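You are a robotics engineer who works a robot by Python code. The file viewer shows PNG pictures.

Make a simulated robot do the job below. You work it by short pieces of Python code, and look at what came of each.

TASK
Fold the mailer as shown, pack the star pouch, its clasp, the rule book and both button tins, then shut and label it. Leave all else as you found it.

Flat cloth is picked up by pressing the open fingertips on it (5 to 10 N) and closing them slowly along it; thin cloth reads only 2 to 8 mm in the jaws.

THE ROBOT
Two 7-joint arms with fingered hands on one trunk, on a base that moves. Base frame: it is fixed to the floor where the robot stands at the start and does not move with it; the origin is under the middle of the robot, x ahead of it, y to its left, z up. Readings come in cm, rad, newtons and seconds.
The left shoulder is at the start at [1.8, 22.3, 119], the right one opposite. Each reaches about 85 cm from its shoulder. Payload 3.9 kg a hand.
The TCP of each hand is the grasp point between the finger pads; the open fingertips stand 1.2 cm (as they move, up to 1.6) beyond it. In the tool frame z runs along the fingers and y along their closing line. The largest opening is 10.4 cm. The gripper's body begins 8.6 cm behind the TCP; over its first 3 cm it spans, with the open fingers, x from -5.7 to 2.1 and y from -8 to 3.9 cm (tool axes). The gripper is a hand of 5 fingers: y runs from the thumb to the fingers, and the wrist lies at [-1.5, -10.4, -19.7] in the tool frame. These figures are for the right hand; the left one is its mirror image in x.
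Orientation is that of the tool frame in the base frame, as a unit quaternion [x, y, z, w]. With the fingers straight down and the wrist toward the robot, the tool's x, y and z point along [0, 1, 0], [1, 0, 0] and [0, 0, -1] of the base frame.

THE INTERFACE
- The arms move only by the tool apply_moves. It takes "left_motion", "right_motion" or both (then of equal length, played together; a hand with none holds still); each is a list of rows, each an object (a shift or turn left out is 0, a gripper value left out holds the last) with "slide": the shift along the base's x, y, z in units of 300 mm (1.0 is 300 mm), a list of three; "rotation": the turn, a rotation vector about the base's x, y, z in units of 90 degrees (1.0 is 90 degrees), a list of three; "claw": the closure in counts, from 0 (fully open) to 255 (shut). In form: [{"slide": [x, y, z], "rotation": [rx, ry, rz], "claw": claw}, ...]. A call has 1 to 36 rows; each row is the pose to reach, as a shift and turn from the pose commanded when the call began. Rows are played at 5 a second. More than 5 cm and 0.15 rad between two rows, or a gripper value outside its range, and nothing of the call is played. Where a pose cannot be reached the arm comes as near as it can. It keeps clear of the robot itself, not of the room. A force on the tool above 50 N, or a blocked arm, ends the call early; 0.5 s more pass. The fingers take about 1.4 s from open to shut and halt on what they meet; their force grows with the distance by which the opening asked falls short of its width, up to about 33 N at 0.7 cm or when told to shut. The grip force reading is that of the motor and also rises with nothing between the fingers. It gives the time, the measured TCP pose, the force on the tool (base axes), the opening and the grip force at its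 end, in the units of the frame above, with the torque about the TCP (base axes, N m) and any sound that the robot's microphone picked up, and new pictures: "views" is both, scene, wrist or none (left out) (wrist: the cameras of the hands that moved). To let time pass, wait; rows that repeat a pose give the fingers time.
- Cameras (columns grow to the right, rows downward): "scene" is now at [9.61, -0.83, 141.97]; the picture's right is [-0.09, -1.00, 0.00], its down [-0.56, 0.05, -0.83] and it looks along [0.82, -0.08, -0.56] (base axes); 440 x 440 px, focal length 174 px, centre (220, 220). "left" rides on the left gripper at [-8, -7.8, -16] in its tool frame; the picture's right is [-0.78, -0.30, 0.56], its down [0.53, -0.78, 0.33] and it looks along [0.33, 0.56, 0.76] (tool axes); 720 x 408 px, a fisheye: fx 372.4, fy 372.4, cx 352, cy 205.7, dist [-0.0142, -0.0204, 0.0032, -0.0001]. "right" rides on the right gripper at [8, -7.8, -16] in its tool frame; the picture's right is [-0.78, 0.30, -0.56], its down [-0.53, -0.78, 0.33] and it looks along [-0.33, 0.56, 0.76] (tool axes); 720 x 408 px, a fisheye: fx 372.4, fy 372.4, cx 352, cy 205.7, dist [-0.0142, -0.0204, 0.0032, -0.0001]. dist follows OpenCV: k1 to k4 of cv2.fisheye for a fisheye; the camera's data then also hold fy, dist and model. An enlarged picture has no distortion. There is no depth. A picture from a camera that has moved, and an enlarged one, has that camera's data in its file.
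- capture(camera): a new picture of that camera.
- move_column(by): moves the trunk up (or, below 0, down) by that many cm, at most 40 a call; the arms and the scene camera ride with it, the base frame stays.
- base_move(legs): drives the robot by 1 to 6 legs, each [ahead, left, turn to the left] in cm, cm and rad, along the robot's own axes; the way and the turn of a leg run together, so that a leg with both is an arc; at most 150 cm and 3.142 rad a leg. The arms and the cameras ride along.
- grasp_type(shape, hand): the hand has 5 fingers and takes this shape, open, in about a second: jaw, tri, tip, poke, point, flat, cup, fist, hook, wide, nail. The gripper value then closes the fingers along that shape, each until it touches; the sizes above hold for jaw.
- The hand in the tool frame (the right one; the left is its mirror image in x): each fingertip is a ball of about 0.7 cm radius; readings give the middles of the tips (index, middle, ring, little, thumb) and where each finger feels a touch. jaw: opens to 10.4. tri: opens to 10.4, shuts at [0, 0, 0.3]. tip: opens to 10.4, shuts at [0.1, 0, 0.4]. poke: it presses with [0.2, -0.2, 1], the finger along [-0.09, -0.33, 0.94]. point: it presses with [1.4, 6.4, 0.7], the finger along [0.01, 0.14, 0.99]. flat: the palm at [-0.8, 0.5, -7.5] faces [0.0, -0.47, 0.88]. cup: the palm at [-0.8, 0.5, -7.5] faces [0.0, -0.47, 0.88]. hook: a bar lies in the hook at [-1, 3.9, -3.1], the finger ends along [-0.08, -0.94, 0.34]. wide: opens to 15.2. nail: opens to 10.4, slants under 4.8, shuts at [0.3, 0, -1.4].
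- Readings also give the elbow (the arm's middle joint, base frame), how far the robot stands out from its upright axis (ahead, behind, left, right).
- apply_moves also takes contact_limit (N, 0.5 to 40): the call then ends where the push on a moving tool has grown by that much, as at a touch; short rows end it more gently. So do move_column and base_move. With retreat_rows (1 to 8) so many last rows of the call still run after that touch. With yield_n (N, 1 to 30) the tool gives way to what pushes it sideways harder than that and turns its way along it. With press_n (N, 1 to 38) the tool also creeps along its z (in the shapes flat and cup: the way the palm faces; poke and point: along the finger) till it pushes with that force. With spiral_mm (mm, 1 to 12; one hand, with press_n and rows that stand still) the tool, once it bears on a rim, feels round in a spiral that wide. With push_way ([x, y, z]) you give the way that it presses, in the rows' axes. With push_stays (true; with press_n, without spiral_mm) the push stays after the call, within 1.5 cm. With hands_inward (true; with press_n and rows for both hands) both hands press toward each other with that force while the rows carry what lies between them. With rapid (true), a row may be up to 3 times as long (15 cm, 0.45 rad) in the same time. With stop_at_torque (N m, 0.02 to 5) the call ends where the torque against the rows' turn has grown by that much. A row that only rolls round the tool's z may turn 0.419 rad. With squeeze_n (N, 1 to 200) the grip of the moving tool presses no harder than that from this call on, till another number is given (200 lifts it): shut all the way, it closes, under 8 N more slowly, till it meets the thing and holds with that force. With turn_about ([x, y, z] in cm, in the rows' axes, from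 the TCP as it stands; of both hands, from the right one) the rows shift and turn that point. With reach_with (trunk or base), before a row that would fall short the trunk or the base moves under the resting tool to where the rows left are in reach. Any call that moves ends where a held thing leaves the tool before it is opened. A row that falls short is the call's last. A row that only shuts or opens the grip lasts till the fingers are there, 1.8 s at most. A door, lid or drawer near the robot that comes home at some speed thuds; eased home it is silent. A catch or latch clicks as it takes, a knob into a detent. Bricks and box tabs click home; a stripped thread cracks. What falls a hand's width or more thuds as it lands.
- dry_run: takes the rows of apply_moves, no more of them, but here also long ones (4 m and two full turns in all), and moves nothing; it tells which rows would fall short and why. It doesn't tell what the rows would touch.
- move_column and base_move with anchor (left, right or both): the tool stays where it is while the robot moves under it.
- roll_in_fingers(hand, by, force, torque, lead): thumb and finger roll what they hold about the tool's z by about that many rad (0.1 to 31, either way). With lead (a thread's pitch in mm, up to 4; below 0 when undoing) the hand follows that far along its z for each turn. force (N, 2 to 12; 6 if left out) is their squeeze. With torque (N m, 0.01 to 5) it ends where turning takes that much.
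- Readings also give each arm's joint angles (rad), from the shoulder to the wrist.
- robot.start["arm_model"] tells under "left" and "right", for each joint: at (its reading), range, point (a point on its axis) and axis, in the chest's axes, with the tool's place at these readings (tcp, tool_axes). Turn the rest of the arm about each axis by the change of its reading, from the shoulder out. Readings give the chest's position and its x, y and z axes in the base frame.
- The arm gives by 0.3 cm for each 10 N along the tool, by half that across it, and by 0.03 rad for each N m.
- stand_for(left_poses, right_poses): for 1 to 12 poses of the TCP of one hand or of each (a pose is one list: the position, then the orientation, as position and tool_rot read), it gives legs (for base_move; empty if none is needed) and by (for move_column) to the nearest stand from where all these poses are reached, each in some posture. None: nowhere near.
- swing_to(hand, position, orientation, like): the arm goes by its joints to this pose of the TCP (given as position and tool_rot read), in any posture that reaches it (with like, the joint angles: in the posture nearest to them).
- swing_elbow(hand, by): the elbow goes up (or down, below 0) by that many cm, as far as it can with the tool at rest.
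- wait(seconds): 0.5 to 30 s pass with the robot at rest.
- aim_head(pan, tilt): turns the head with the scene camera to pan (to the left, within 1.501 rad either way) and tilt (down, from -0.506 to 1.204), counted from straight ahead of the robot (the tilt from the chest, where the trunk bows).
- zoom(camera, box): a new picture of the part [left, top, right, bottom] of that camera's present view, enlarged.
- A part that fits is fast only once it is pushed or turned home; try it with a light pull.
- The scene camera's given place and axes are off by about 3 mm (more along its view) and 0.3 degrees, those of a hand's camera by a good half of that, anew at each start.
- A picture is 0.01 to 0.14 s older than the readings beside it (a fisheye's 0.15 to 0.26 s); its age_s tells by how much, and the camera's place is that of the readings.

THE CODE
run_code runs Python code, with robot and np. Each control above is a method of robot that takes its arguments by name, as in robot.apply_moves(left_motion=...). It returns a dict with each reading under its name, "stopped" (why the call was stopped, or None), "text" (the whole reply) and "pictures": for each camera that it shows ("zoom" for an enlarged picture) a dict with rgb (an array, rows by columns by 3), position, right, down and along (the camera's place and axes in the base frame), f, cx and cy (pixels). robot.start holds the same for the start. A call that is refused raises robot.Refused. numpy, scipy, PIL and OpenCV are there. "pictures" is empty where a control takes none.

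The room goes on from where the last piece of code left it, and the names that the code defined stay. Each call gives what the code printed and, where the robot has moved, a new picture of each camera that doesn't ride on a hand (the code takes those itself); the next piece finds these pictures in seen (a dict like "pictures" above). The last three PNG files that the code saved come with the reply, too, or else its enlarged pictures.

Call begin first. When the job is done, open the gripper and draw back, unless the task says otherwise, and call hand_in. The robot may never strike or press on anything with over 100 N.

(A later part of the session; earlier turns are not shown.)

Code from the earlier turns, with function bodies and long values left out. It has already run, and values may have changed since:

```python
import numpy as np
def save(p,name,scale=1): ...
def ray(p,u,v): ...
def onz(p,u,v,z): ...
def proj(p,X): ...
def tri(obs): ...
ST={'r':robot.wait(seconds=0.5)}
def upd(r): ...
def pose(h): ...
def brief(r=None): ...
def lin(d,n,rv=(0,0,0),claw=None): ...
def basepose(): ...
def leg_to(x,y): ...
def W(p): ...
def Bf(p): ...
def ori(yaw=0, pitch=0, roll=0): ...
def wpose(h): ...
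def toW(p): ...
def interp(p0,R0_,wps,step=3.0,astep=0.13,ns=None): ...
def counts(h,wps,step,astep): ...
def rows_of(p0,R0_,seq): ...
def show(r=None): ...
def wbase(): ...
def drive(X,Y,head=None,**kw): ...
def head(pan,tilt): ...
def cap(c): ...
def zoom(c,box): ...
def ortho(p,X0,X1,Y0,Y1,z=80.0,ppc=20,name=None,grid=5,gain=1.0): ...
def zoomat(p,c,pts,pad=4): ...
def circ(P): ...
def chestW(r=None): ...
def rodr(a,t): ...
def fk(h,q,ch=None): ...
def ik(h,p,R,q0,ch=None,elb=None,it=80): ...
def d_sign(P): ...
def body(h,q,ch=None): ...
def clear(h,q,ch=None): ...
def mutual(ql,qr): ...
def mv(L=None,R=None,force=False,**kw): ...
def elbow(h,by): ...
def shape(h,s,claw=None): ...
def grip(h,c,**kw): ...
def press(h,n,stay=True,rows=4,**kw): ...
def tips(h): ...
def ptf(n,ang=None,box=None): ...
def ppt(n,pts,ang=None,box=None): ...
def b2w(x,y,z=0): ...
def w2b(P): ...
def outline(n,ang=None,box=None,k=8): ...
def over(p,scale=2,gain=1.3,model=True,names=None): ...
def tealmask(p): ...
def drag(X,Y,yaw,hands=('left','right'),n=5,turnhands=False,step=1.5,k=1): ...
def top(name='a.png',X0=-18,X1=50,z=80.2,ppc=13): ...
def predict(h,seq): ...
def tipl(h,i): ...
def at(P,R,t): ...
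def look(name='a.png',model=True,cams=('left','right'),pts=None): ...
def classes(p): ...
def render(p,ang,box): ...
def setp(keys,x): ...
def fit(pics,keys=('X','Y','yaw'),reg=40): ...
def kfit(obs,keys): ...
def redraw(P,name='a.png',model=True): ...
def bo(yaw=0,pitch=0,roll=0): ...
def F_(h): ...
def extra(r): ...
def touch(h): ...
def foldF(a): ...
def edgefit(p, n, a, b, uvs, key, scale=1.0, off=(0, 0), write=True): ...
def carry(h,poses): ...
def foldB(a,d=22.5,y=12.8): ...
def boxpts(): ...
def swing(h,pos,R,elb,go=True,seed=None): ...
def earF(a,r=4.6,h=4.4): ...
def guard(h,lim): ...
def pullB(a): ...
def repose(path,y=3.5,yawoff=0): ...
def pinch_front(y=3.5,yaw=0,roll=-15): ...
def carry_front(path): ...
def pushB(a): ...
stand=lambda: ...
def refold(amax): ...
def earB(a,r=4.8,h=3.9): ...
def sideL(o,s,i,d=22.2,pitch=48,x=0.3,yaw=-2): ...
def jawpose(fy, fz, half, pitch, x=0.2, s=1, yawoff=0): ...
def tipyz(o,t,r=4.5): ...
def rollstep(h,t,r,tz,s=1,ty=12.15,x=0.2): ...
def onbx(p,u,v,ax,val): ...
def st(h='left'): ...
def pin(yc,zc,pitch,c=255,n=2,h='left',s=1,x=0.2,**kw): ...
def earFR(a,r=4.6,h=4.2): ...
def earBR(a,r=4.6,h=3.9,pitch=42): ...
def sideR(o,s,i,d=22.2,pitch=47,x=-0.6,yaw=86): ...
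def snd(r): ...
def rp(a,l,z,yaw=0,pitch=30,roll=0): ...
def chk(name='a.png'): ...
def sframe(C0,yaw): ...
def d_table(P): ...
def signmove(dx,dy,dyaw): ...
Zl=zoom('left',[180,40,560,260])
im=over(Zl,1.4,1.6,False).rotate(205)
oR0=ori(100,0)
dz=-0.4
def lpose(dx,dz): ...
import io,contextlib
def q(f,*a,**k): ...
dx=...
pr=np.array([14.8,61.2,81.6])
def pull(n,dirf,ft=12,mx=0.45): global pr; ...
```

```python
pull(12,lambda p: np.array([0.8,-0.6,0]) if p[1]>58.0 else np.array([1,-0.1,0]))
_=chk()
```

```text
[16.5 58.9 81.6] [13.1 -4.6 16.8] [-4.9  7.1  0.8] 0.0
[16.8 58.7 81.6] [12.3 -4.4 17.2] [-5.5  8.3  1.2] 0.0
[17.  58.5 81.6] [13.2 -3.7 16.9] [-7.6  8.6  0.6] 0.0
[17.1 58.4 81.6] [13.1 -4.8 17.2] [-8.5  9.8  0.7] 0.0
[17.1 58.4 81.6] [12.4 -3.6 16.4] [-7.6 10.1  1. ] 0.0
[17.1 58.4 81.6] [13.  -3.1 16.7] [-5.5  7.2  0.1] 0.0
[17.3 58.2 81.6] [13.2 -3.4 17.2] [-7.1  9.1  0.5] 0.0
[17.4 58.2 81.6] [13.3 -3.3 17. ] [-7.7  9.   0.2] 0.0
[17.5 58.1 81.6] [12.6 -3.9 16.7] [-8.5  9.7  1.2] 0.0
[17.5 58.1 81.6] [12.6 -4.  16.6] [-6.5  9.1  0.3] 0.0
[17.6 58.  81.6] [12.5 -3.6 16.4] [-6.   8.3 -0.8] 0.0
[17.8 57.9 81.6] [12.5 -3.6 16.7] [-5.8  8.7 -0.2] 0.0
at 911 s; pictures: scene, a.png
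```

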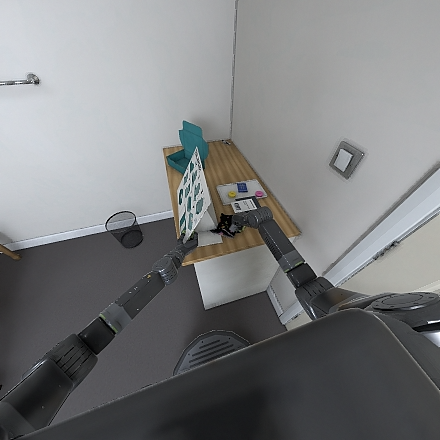

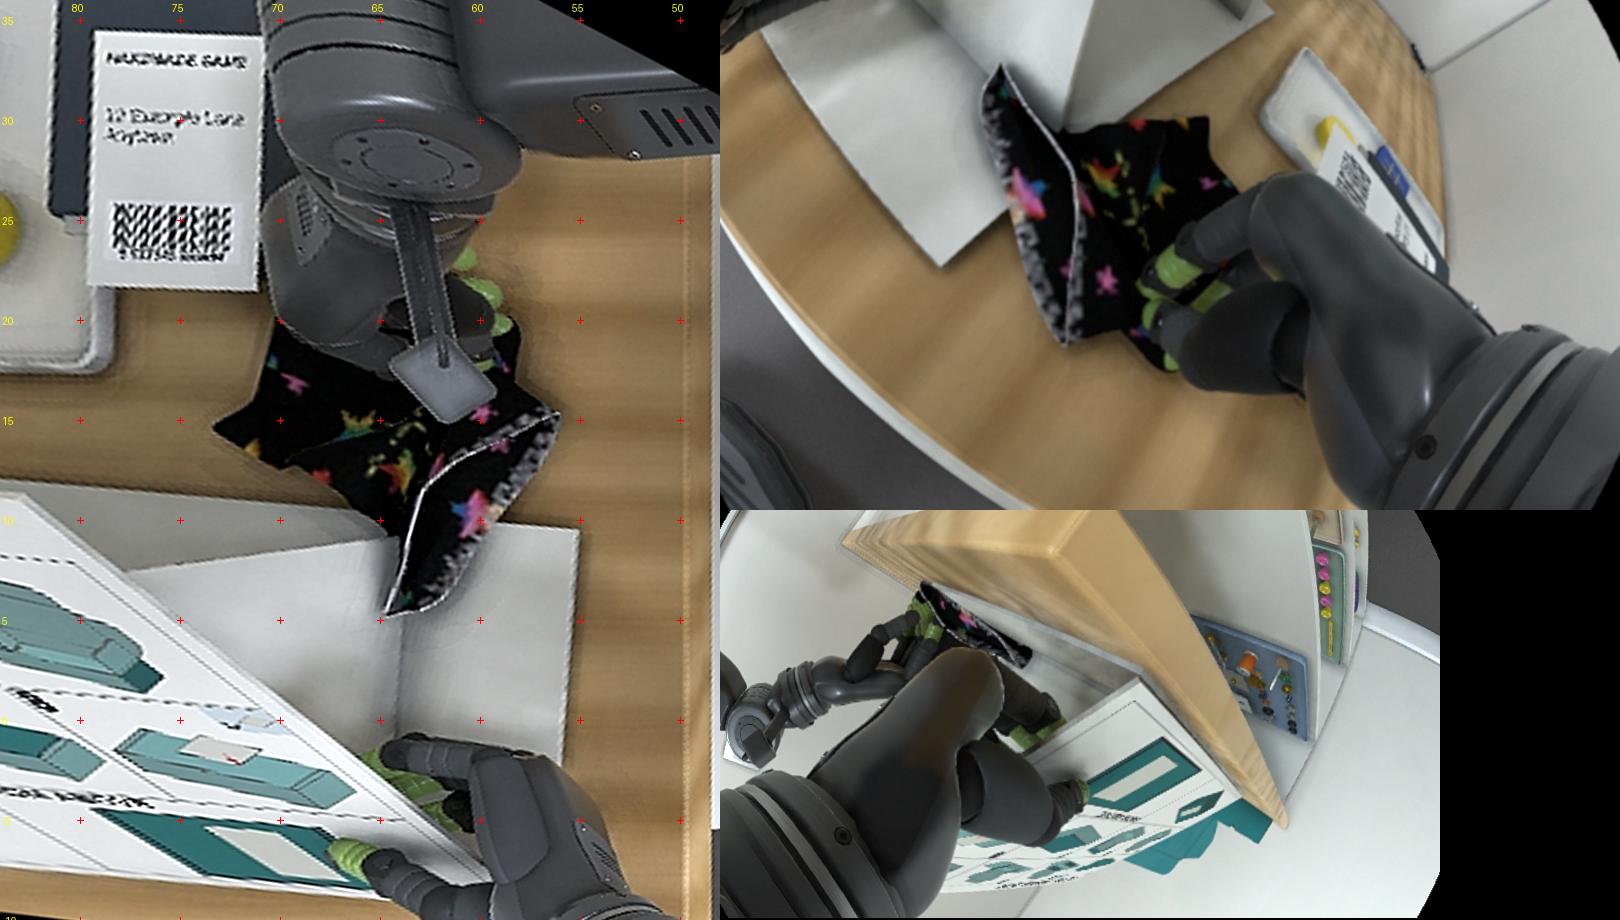

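```python
pull(12,lambda p: np.array([1,0.0,0]))
_=chk()
```

```text
[18.  57.9 81.6] [13.  -5.  17.3] [-8.9  8.5  1. ] 0.0
[18.  57.9 81.6] [13.3 -4.1 17. ] [-7.   8.7  0. ] 0.0
[18.2 57.9 81.6] [12.4 -4.4 17.1] [-7.2  8.7  0.4] 0.0
[18.3 57.9 81.6] [12.7 -4.7 17.8] [-7.1  7.1 -0.1] 0.0
[18.5 57.9 81.6] [12.4 -4.3 16.3] [-9.4  8.3 -0.1] 0.0
[18.5 57.9 81.6] [13.4 -4.7 16.5] [-7.7  7.7  1.1] 0.0
[18.7 57.9 81.6] [12.7 -3.6 16.6] [-7.3  5.1 -0.5] 0.0
[19.1 57.9 81.6] [13.1 -4.1 16.8] [-9.4  6.5 -0.7] 0.0
[19.2 57.9 81.6] [12.1 -4.4 16.9] [-9.2  7.4  0.2] 0.0
[19.3 57.9 81.6] [12.5 -3.7 16.2] [-8.2  7.5 -0.5] 0.0
[19.4 57.9 81.6] [12.2 -4.4 16.6] [-7.8  6.3  0.5] 0.0
[19.7 57.9 81.6] [12.8 -4.4 17.4] [-7.9  6.9  0.1] 0.0
at 923 s; pictures: scene, a.png
```

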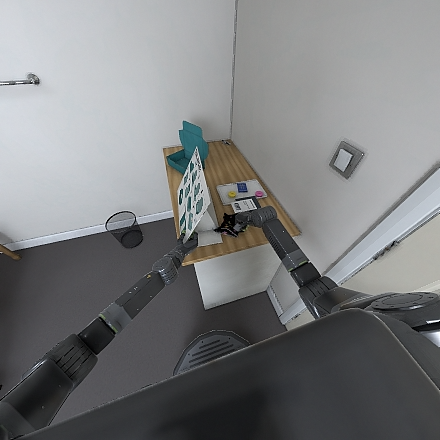

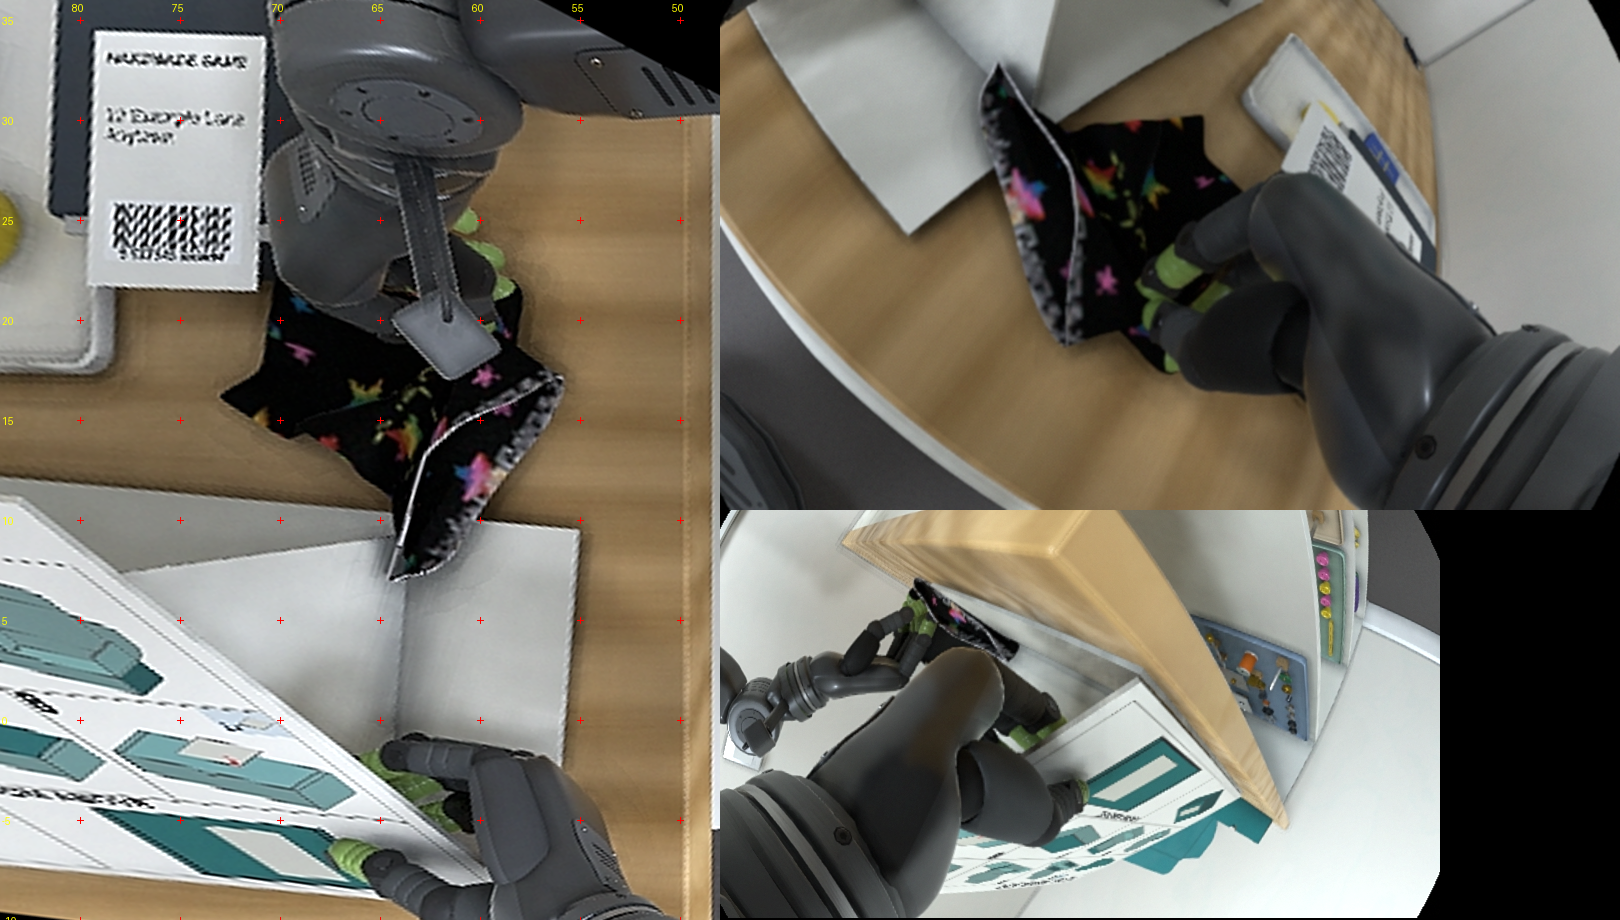

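```python
print(touch('right'))
pull(14,lambda p: np.array([0.95,-0.3,0]))
print(touch('right'))
_=chk()
```

```text
[]
[19.9 57.8 81.6] [11.7 -3.6 16.1] [-8.2  6.4  0.8] 0.0
[20.1 57.8 81.6] [13.  -5.5 16.2] [-10.3   8.5   1.1] 0.0
[20.1 57.8 81.6] [12.5 -5.1 17.3] [-9.5  8.   0.6] 0.0
[20.1 57.8 81.6] [12.3 -4.6 16.9] [-6.3  6.7  0.4] 0.0
[20.4 57.7 81.6] [11.9 -4.8 17.8] [-8.1  7.8  1.3] 0.0
[20.5 57.6 81.6] [11.6 -4.  15.5] [-9.2  7.5 -0.5] 0.0
[20.6 57.6 81.6] [12.3 -4.5 16.5] [-7.5  7.5  0.9] 0.0
[20.8 57.5 81.6] [11.9 -3.9 17.2] [-6.9  5.9  1.4] 0.0
[21.1 57.4 81.6] [11.7 -3.5 17.9] [-6.   6.6  1.1] 0.0
[21.4 57.3 81.6] [ 6.6 -2.1 15.6] [-1.5  3.8  1.6] 0.0
[21.9 57.2 81.6] [ 7.4 -1.2 15.2] [-2.2  0.7  0.2] 0.0
[22.3 57.1 81.6] [ 6.7 -1.1 14.6] [-3.2 -0.6  0.1] 0.0
[22.7 56.9 81.6] [ 7.9 -1.9 14.8] [-3.3 -1.8  0. ] 0.0
[23.1 56.8 81.6] [ 6.6 -0.5 14.7] [-5.8 -5.9 -1.5] 0.0
['right_touch: [-, [-1.33, 3.96, -5.9], -, -, -]']
at 936 s; pictures: scene, a.png
```

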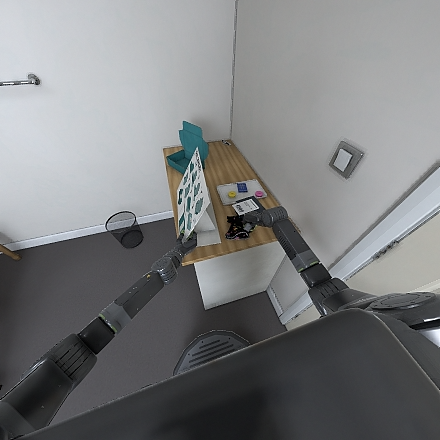

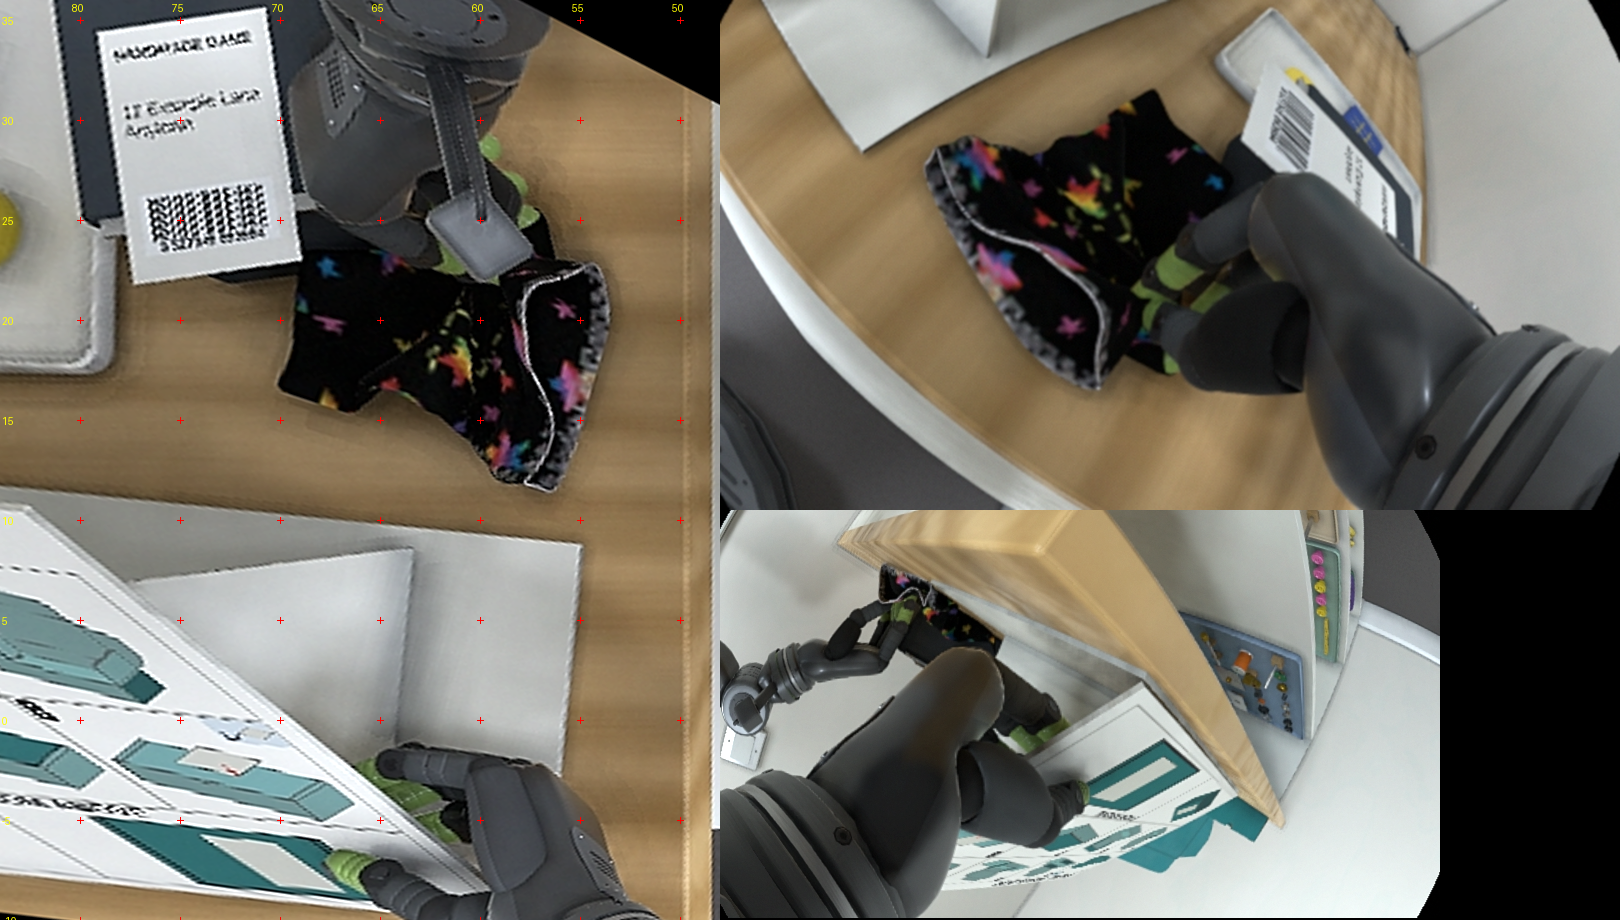

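```python
pr=np.array([21.3,56.8,81.9])
q(mv,R=[(pr,oR0)]*3,step=0.4,force=True); show(); print(touch('right'))
Lr=cap('left')
Zl=zoomat(Lr,'left',[[x,y,z] for x in(14,30) for y in(55,72) for z in (80,88)]); im=over(Zl,1.4,2.2,False).rotate(205); im.save('b.png')
Zr=zoom('right',[140,30,600,330]); over(Zr,1.6,1.8,False).save('a.png')
```

```text
L [-7.09 61.44 85.6 ] ypr [ -0. -30.  90.] F [ 6.6 -1.5 15.5] gap 0.19 g 30.2 elb [-37.  22. 100.]
R [21.5  57.15 82.18] ypr [99. -0.  0.] F [ 1.9 -1.5 -0.5] gap 0.0 g 33.3 elb [27. 17. 99.]
['right_touch: [-, [-1.53, 3.81, -5.19], -, -, -]']
at 939 s; pictures: scene, b.png, a.png
```

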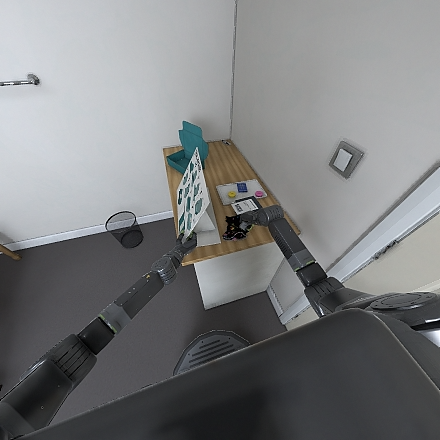

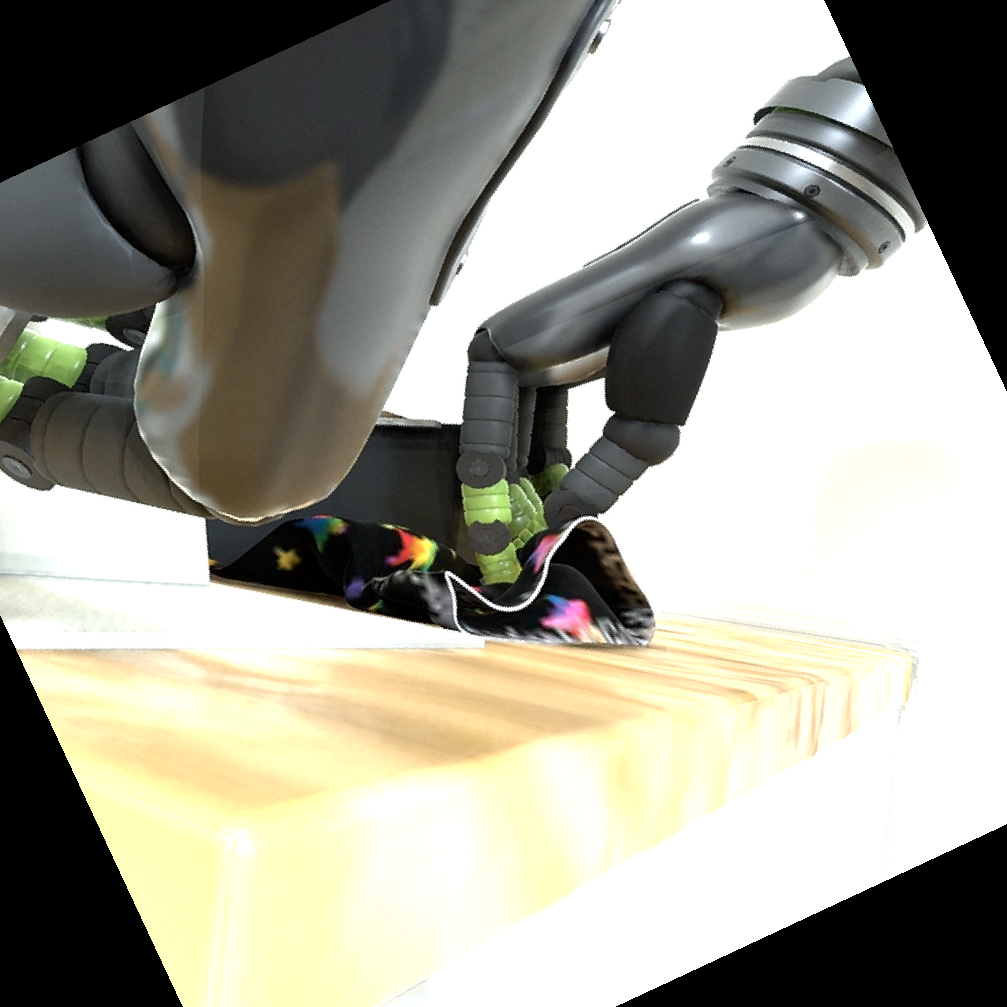

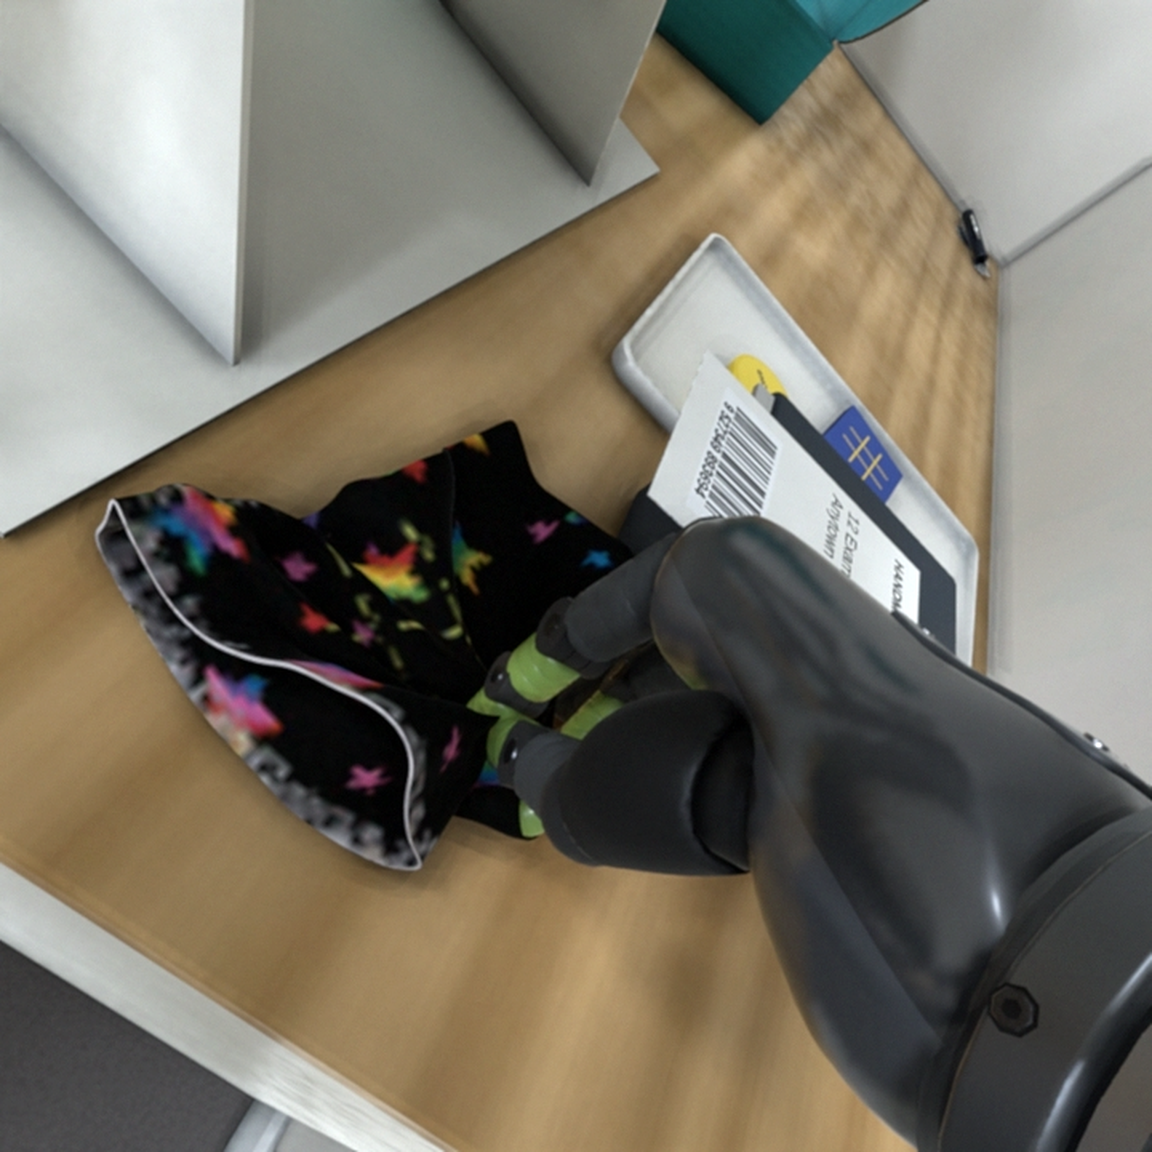

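```python
pLc,RLc=lpose(dx,dz)
q(mv,L=[(pLc+[0,0,0.35],RLc)]*3,step=0.3,force=True); print(F_('left'))
def pull2(n,d,ft=3.5,mx=0.45):
    global pr
    for i in range(n):
        f=np.linalg.norm(F_('right'))
        if f<ft: pr=pr+np.array(d)*min(mx,(ft+1.5-f)/10)
        r=q(mv,R=[(pr,oR0)]*5,step=0.5,quiet=True,force=True); print(np.round(pr,1),F_('right'),r['right_finger_gap'],touch('right')); guard('right',12)
        if r['stopped']: break
pr=np.array([21.0,56.8,82.2])
pull2(12,[-0.95,0.1,0.3])
_=chk()
```

```text
[0.9 1.1 3.2]
[21.  56.8 82.2] [-0.1  3.   0.7] 0.0 []
[20.8 56.8 82.3] [ 0.1  4.6 -0.3] 0.0 []
[20.8 56.8 82.3] [-0.3  4.1  0.2] 0.0 []
[20.8 56.8 82.3] [ 0.2  4.5 -0.5] 0.0 []
[20.8 56.8 82.3] [-0.5  2.5 -1.2] 0.0 []
[20.6 56.8 82.3] [-0.7  3.8 -1.2] 0.0 []
[20.6 56.8 82.3] [-0.5  1.8  0.3] 0.0 []
[20.3 56.9 82.4] [0.8 1.4 0.1] 0.0 []
[20.  56.9 82.5] [ 0.3  1.6 -0.3] 0.0 []
[19.7 56.9 82.6] [-1.3  2.8 -1.2] 0.0 []
[19.5 57.  82.7] [-0.8  0.7 -1. ] 0.0 []
[19.2 57.  82.8] [ 1.   2.7 -0.7] 0.0 []
at 958 s; pictures: scene, a.png
```

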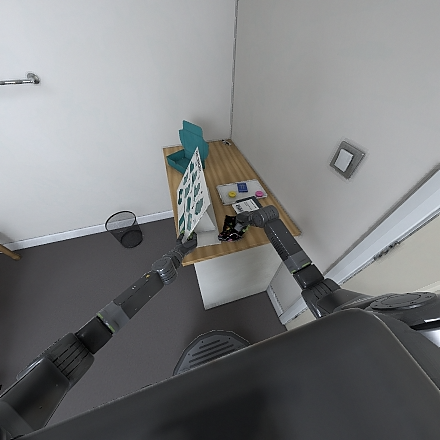

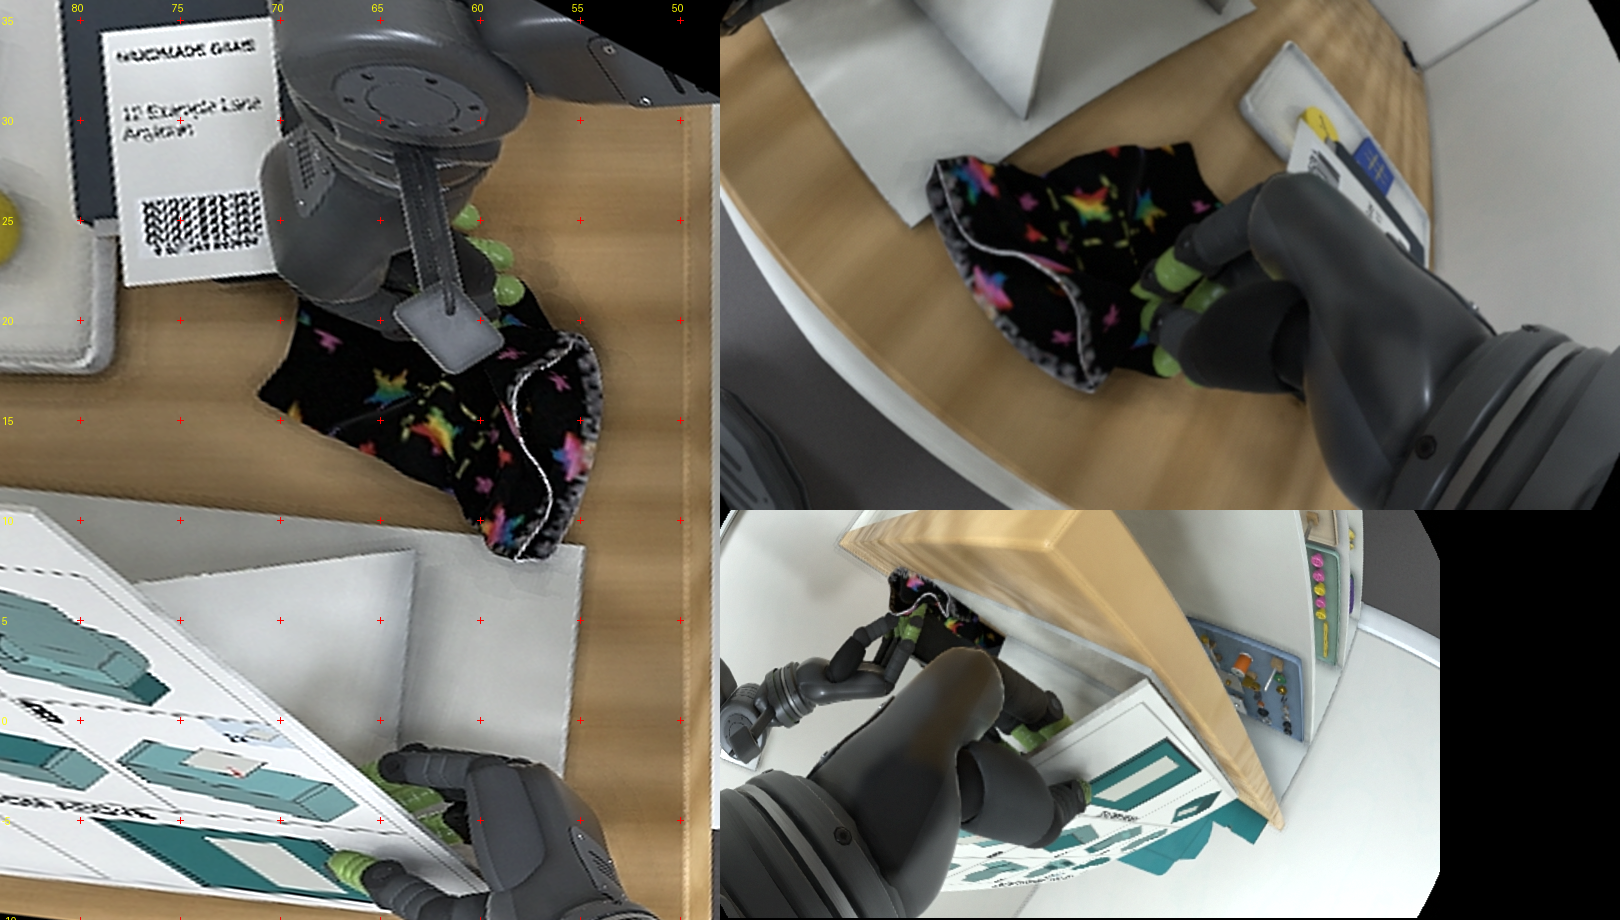

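```python
pull2(16,[-0.85,0.15,0.5],ft=4.0,mx=0.5)
_=chk()
```

```text
[19.  57.  82.9] [ 1.1  2.5 -0.6] 0.0 []
[18.7 57.1 83. ] [ 0.6  3.2 -1. ] 0.0 []
[18.6 57.1 83.1] [ 0.4  2.1 -1.3] 0.0 []
[18.3 57.1 83.3] [ 0.4  3.2 -1.4] 0.0 []
[18.1 57.2 83.4] [ 0.9  1.9 -1. ] 0.0 []
[17.9 57.2 83.5] [-0.4 -0.6  0.6] 0.0 []
[17.5 57.3 83.8] [-0.1 -0.1  0. ] 0.0 []
[17.  57.4 84. ] [ 0.2  0.2 -0.5] 0.0 []
[16.6 57.4 84.3] [0.3 0.6 0.4] 0.0 []
[16.2 57.5 84.5] [ 0.3  0.4 -0.4] 0.0 []
[15.8 57.6 84.8] [ 0.2 -0.5  0.7] 0.0 []
[15.4 57.7 85. ] [-0.8 -0.   0.2] 0.0 []
[15.  57.7 85.2] [0.4 0.7 0.3] 0.0 []
[14.6 57.8 85.4] [-0.4 -0.5 -0.3] 0.0 []
[14.2 57.9 85.7] [ 0.3 -0.  -0.2] 0.0 []
[13.8 57.9 85.9] [-0.7  0.4  0.4] 0.0 []
at 979 s; pictures: scene, a.png
```

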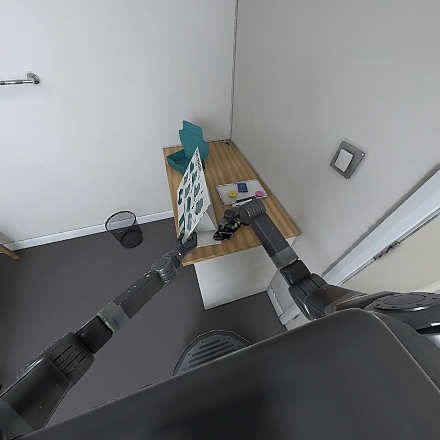

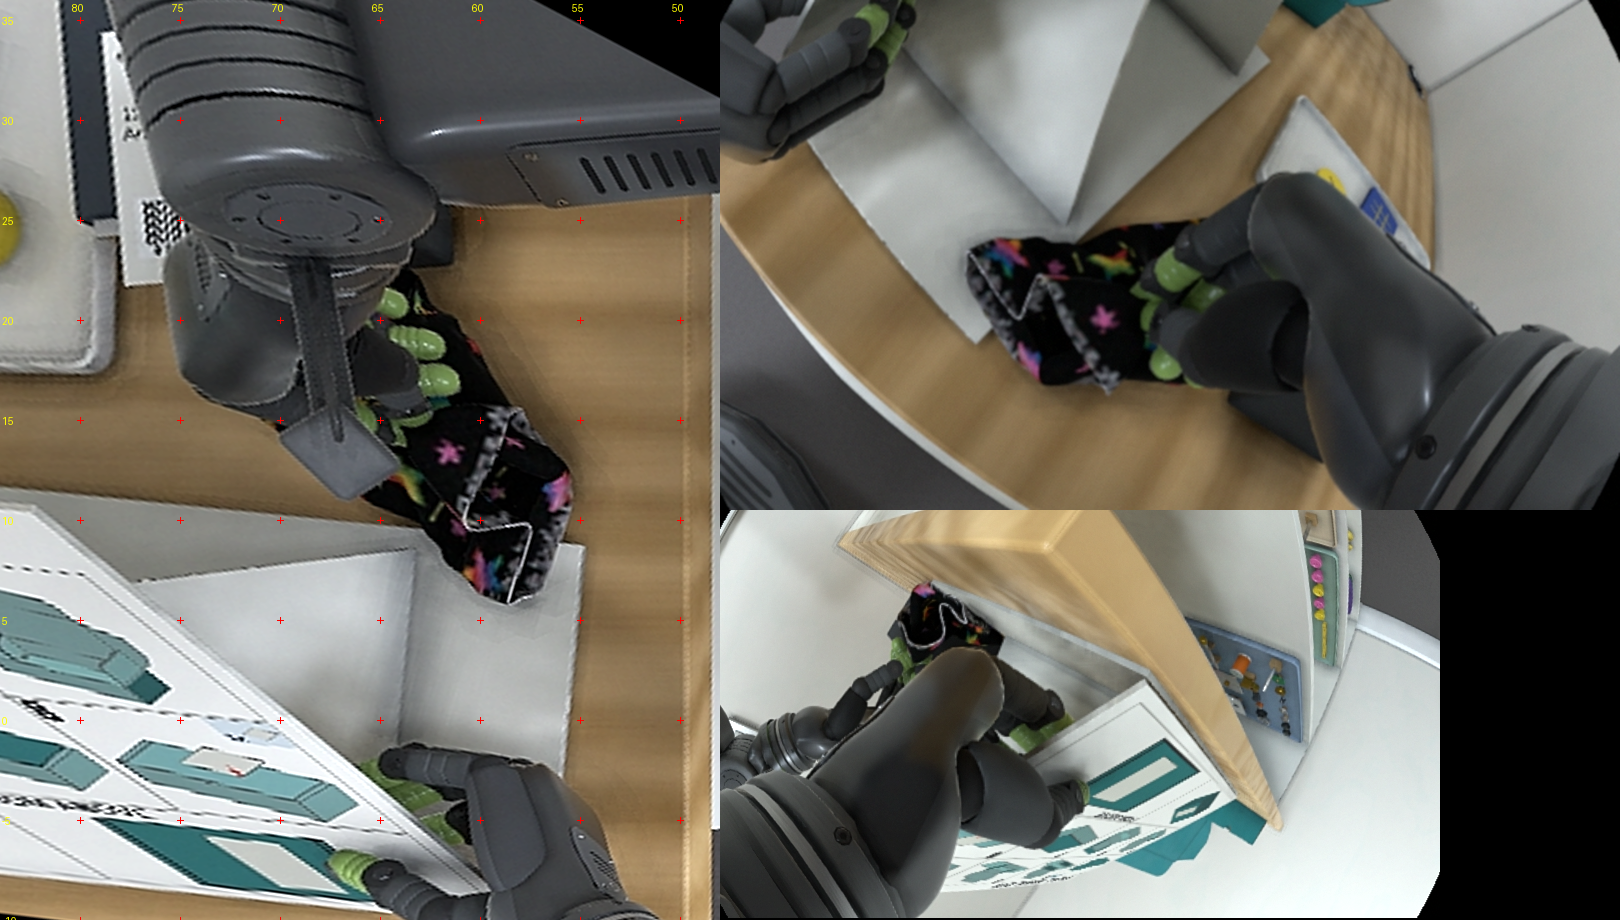

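```python
for p in ([14,56.5,88],[14.3,55,90.5],[14.6,53.5,93],[15,52,96],[15.5,51,100]):
    q(mv,R=[(p,oR0)],step=0.7,force=True,contact_limit=3); print(wpose('right')[0],F_('right'),ST['r']['right_finger_gap'],ST['r']['stopped'])
    if ST['r']['stopped'] or np.linalg.norm(F_('right'))>3: break
_=chk()
```

```text
[14.05 56.53 87.89] [ 1.3  1.5 -1.4] 0.0 None
  > stopped in row 3 (right hand): the force on the tool changed by as much as was asked; the commanded pose now lies on the row's line, as far along as the tool got
[14.26 56.21 88.71] [ 2.7  2.4 -1.5] 0.0 stopped in row 3 (right hand): the force on the tool changed by as much as was asked; the commanded pose now lies on the row's line, as far along as the tool got
at 982 s; pictures: scene, a.png
```

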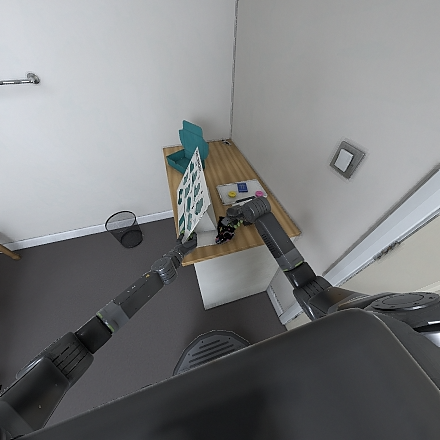

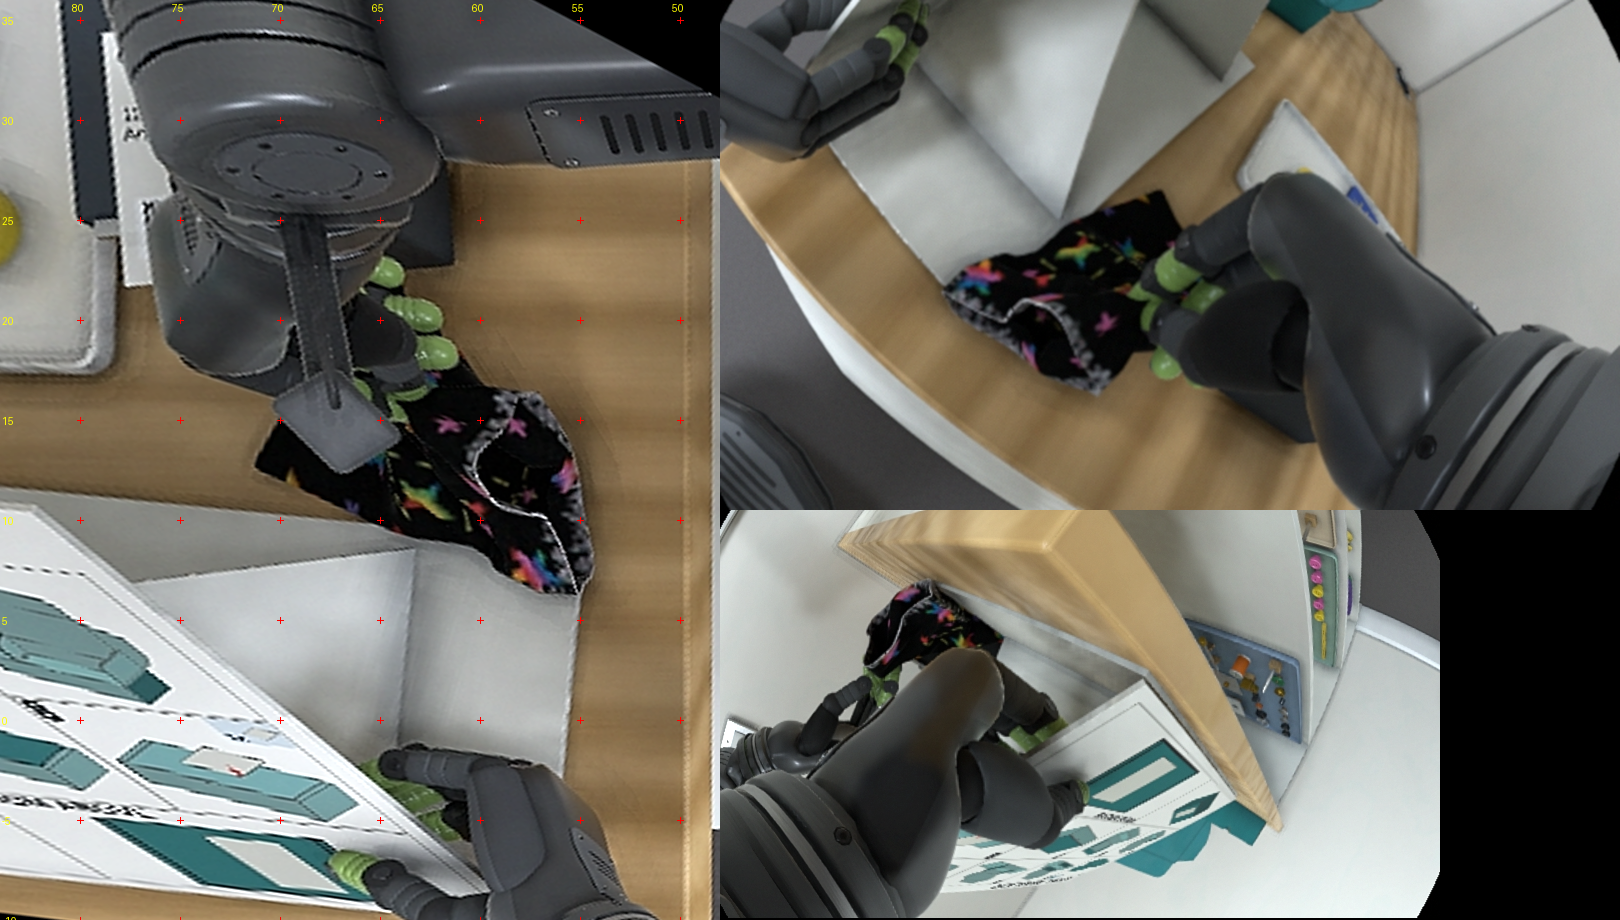

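```python
pr=wpose('right')[0].copy()
pull2(16,[-0.45,0.0,0.9],ft=4.0,mx=0.4)
_=chk()
```

```text
[14.2 56.2 88.9] [ 3.3  3.3 -3. ] 0.0 []
[14.2 56.2 88.9] [ 3.5  2.8 -3.9] 0.0 []
[14.2 56.2 88.9] [ 3.1  2.9 -3.8] 0.0 []
[14.2 56.2 88.9] [ 3.3  2.9 -3.4] 0.0 []
[14.2 56.2 88.9] [ 3.3  2.7 -3.6] 0.0 []
[14.2 56.2 88.9] [ 3.8  3.3 -2.2] 0.0 []
[14.2 56.2 88.9] [ 3.9  3.7 -3.4] 0.0 []
[14.2 56.2 88.9] [ 2.5  2.8 -2.2] 0.0 []
[14.2 56.2 88.9] [ 2.9  3.  -3.8] 0.0 []
[14.2 56.2 88.9] [ 3.   3.  -2.2] 0.0 []
[14.2 56.2 88.9] [ 2.1  1.7 -2.6] 0.0 []
[14.1 56.2 89. ] [ 3.8  3.  -3.7] 0.0 []
[14.1 56.2 89. ] [ 3.2  2.4 -3.5] 0.0 []
[14.1 56.2 89. ] [ 3.6  3.4 -4.2] 0.0 []
[14.1 56.2 89. ] [ 3.8  2.9 -4.5] 0.0 []
[14.1 56.2 89. ] [ 3.7  3.7 -2.7] 0.0 []
at 1003 s; pictures: scene, a.png
```

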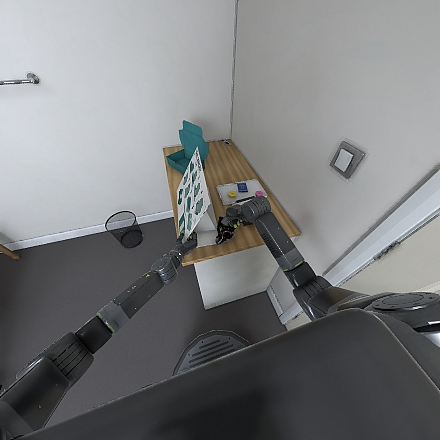

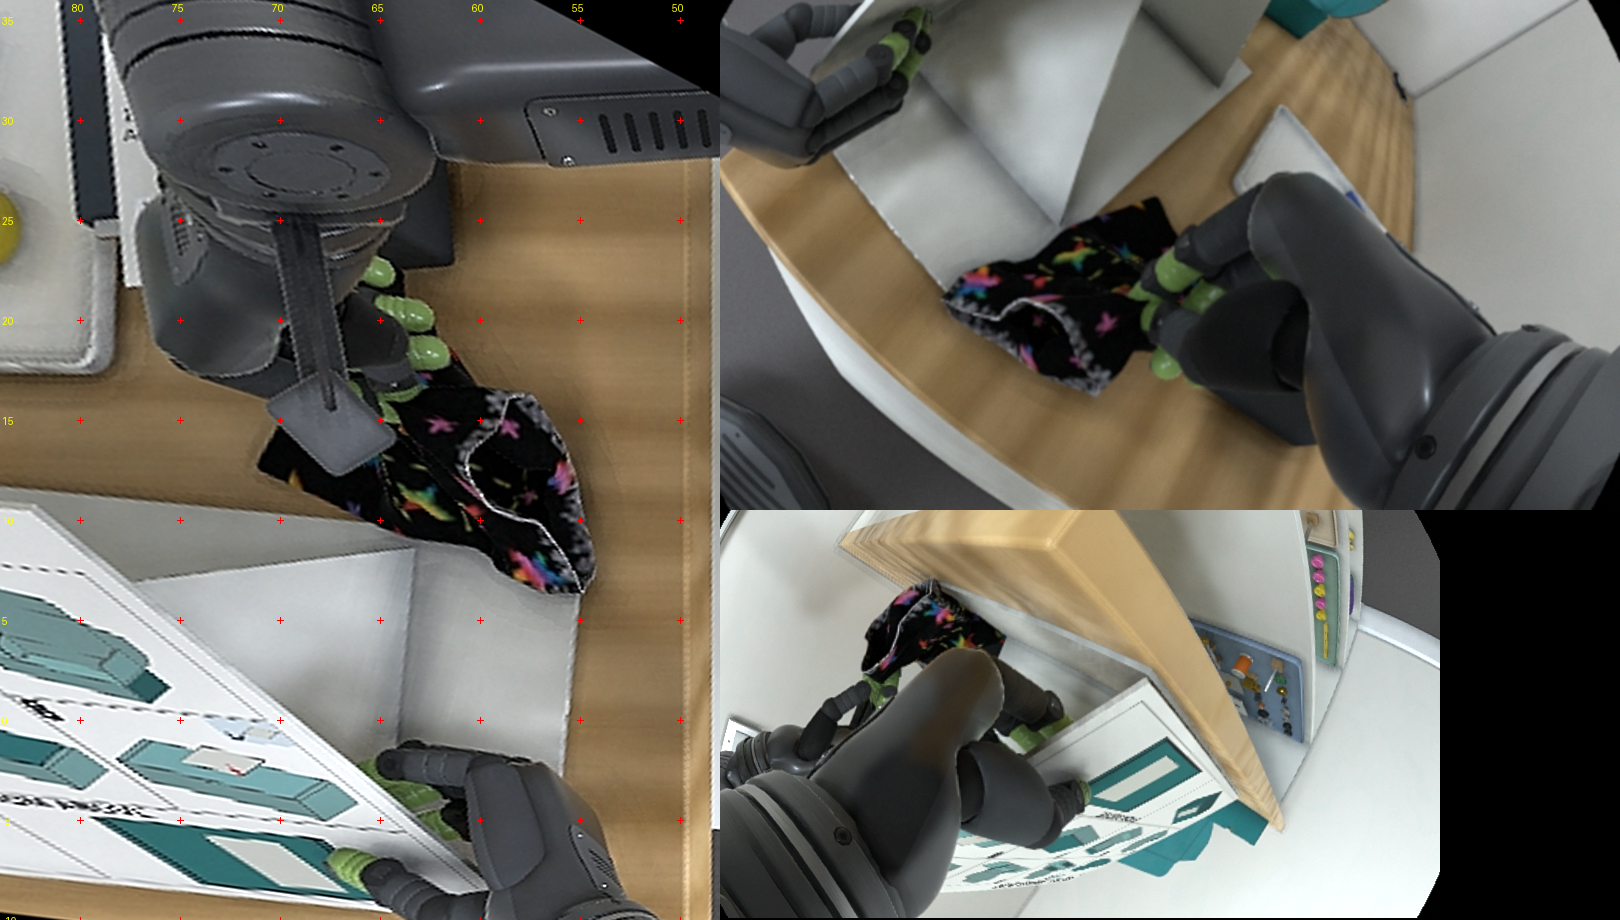

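```python
A=np.array([23,65,80.2]); L0=np.linalg.norm(pr-A)
for t in (0.33,0.66,1):
    v=(1-t)*(pr-A)+t*np.array([-4.5,-7.2,12.6]); p=A+v/np.linalg.norm(v)*(L0-0.4)
    q(mv,R=[(p,oR0)]*2,step=0.6,force=True); print(np.round(p,1),F_('right'),touch('right')); guard('right',10)
pr=p.copy()
pull2(12,[-0.3,-0.3,0.9],ft=8,mx=0.35)
_=chk()
```

```text
[15.6 56.8 90.2] [ 1.   1.6 -2.1] []
[17.  57.3 91.5] [ 0.3  0.5 -1.7] []
[18.6 57.9 92.6] [ 1.1  1.5 -4.1] []
[18.5 57.8 92.9] [ 2.4  1.8 -5.5] 0.0 []
[18.4 57.7 93.2] [ 3.   3.9 -8. ] 0.0 []
[18.4 57.7 93.2] [ 3.3  3.6 -7.4] 0.0 []
[18.4 57.7 93.2] [ 2.2  4.6 -9.3] 0.0 []
[18.4 57.7 93.2] [ 2.   3.7 -9.2] 0.0 []
[18.4 57.7 93.2] [ 1.8  2.5 -7.4] 0.0 []
[18.4 57.7 93.2] [ 3.7  3.3 -7.6] 0.0 []
[18.4 57.7 93.2] [ 2.2  1.6 -6.1] 0.0 []
[18.3 57.7 93.4] [ 3.5  3.6 -9.4] 0.0 []
[18.3 57.7 93.4] [ 2.7  2.4 -7.3] 0.0 []
[18.3 57.7 93.4] [ 3.2  3.1 -6.2] 0.0 []
[18.2 57.6 93.6] [ 2.4  2.5 -7.4] 0.0 []
at 1022 s; pictures: scene, a.png
```

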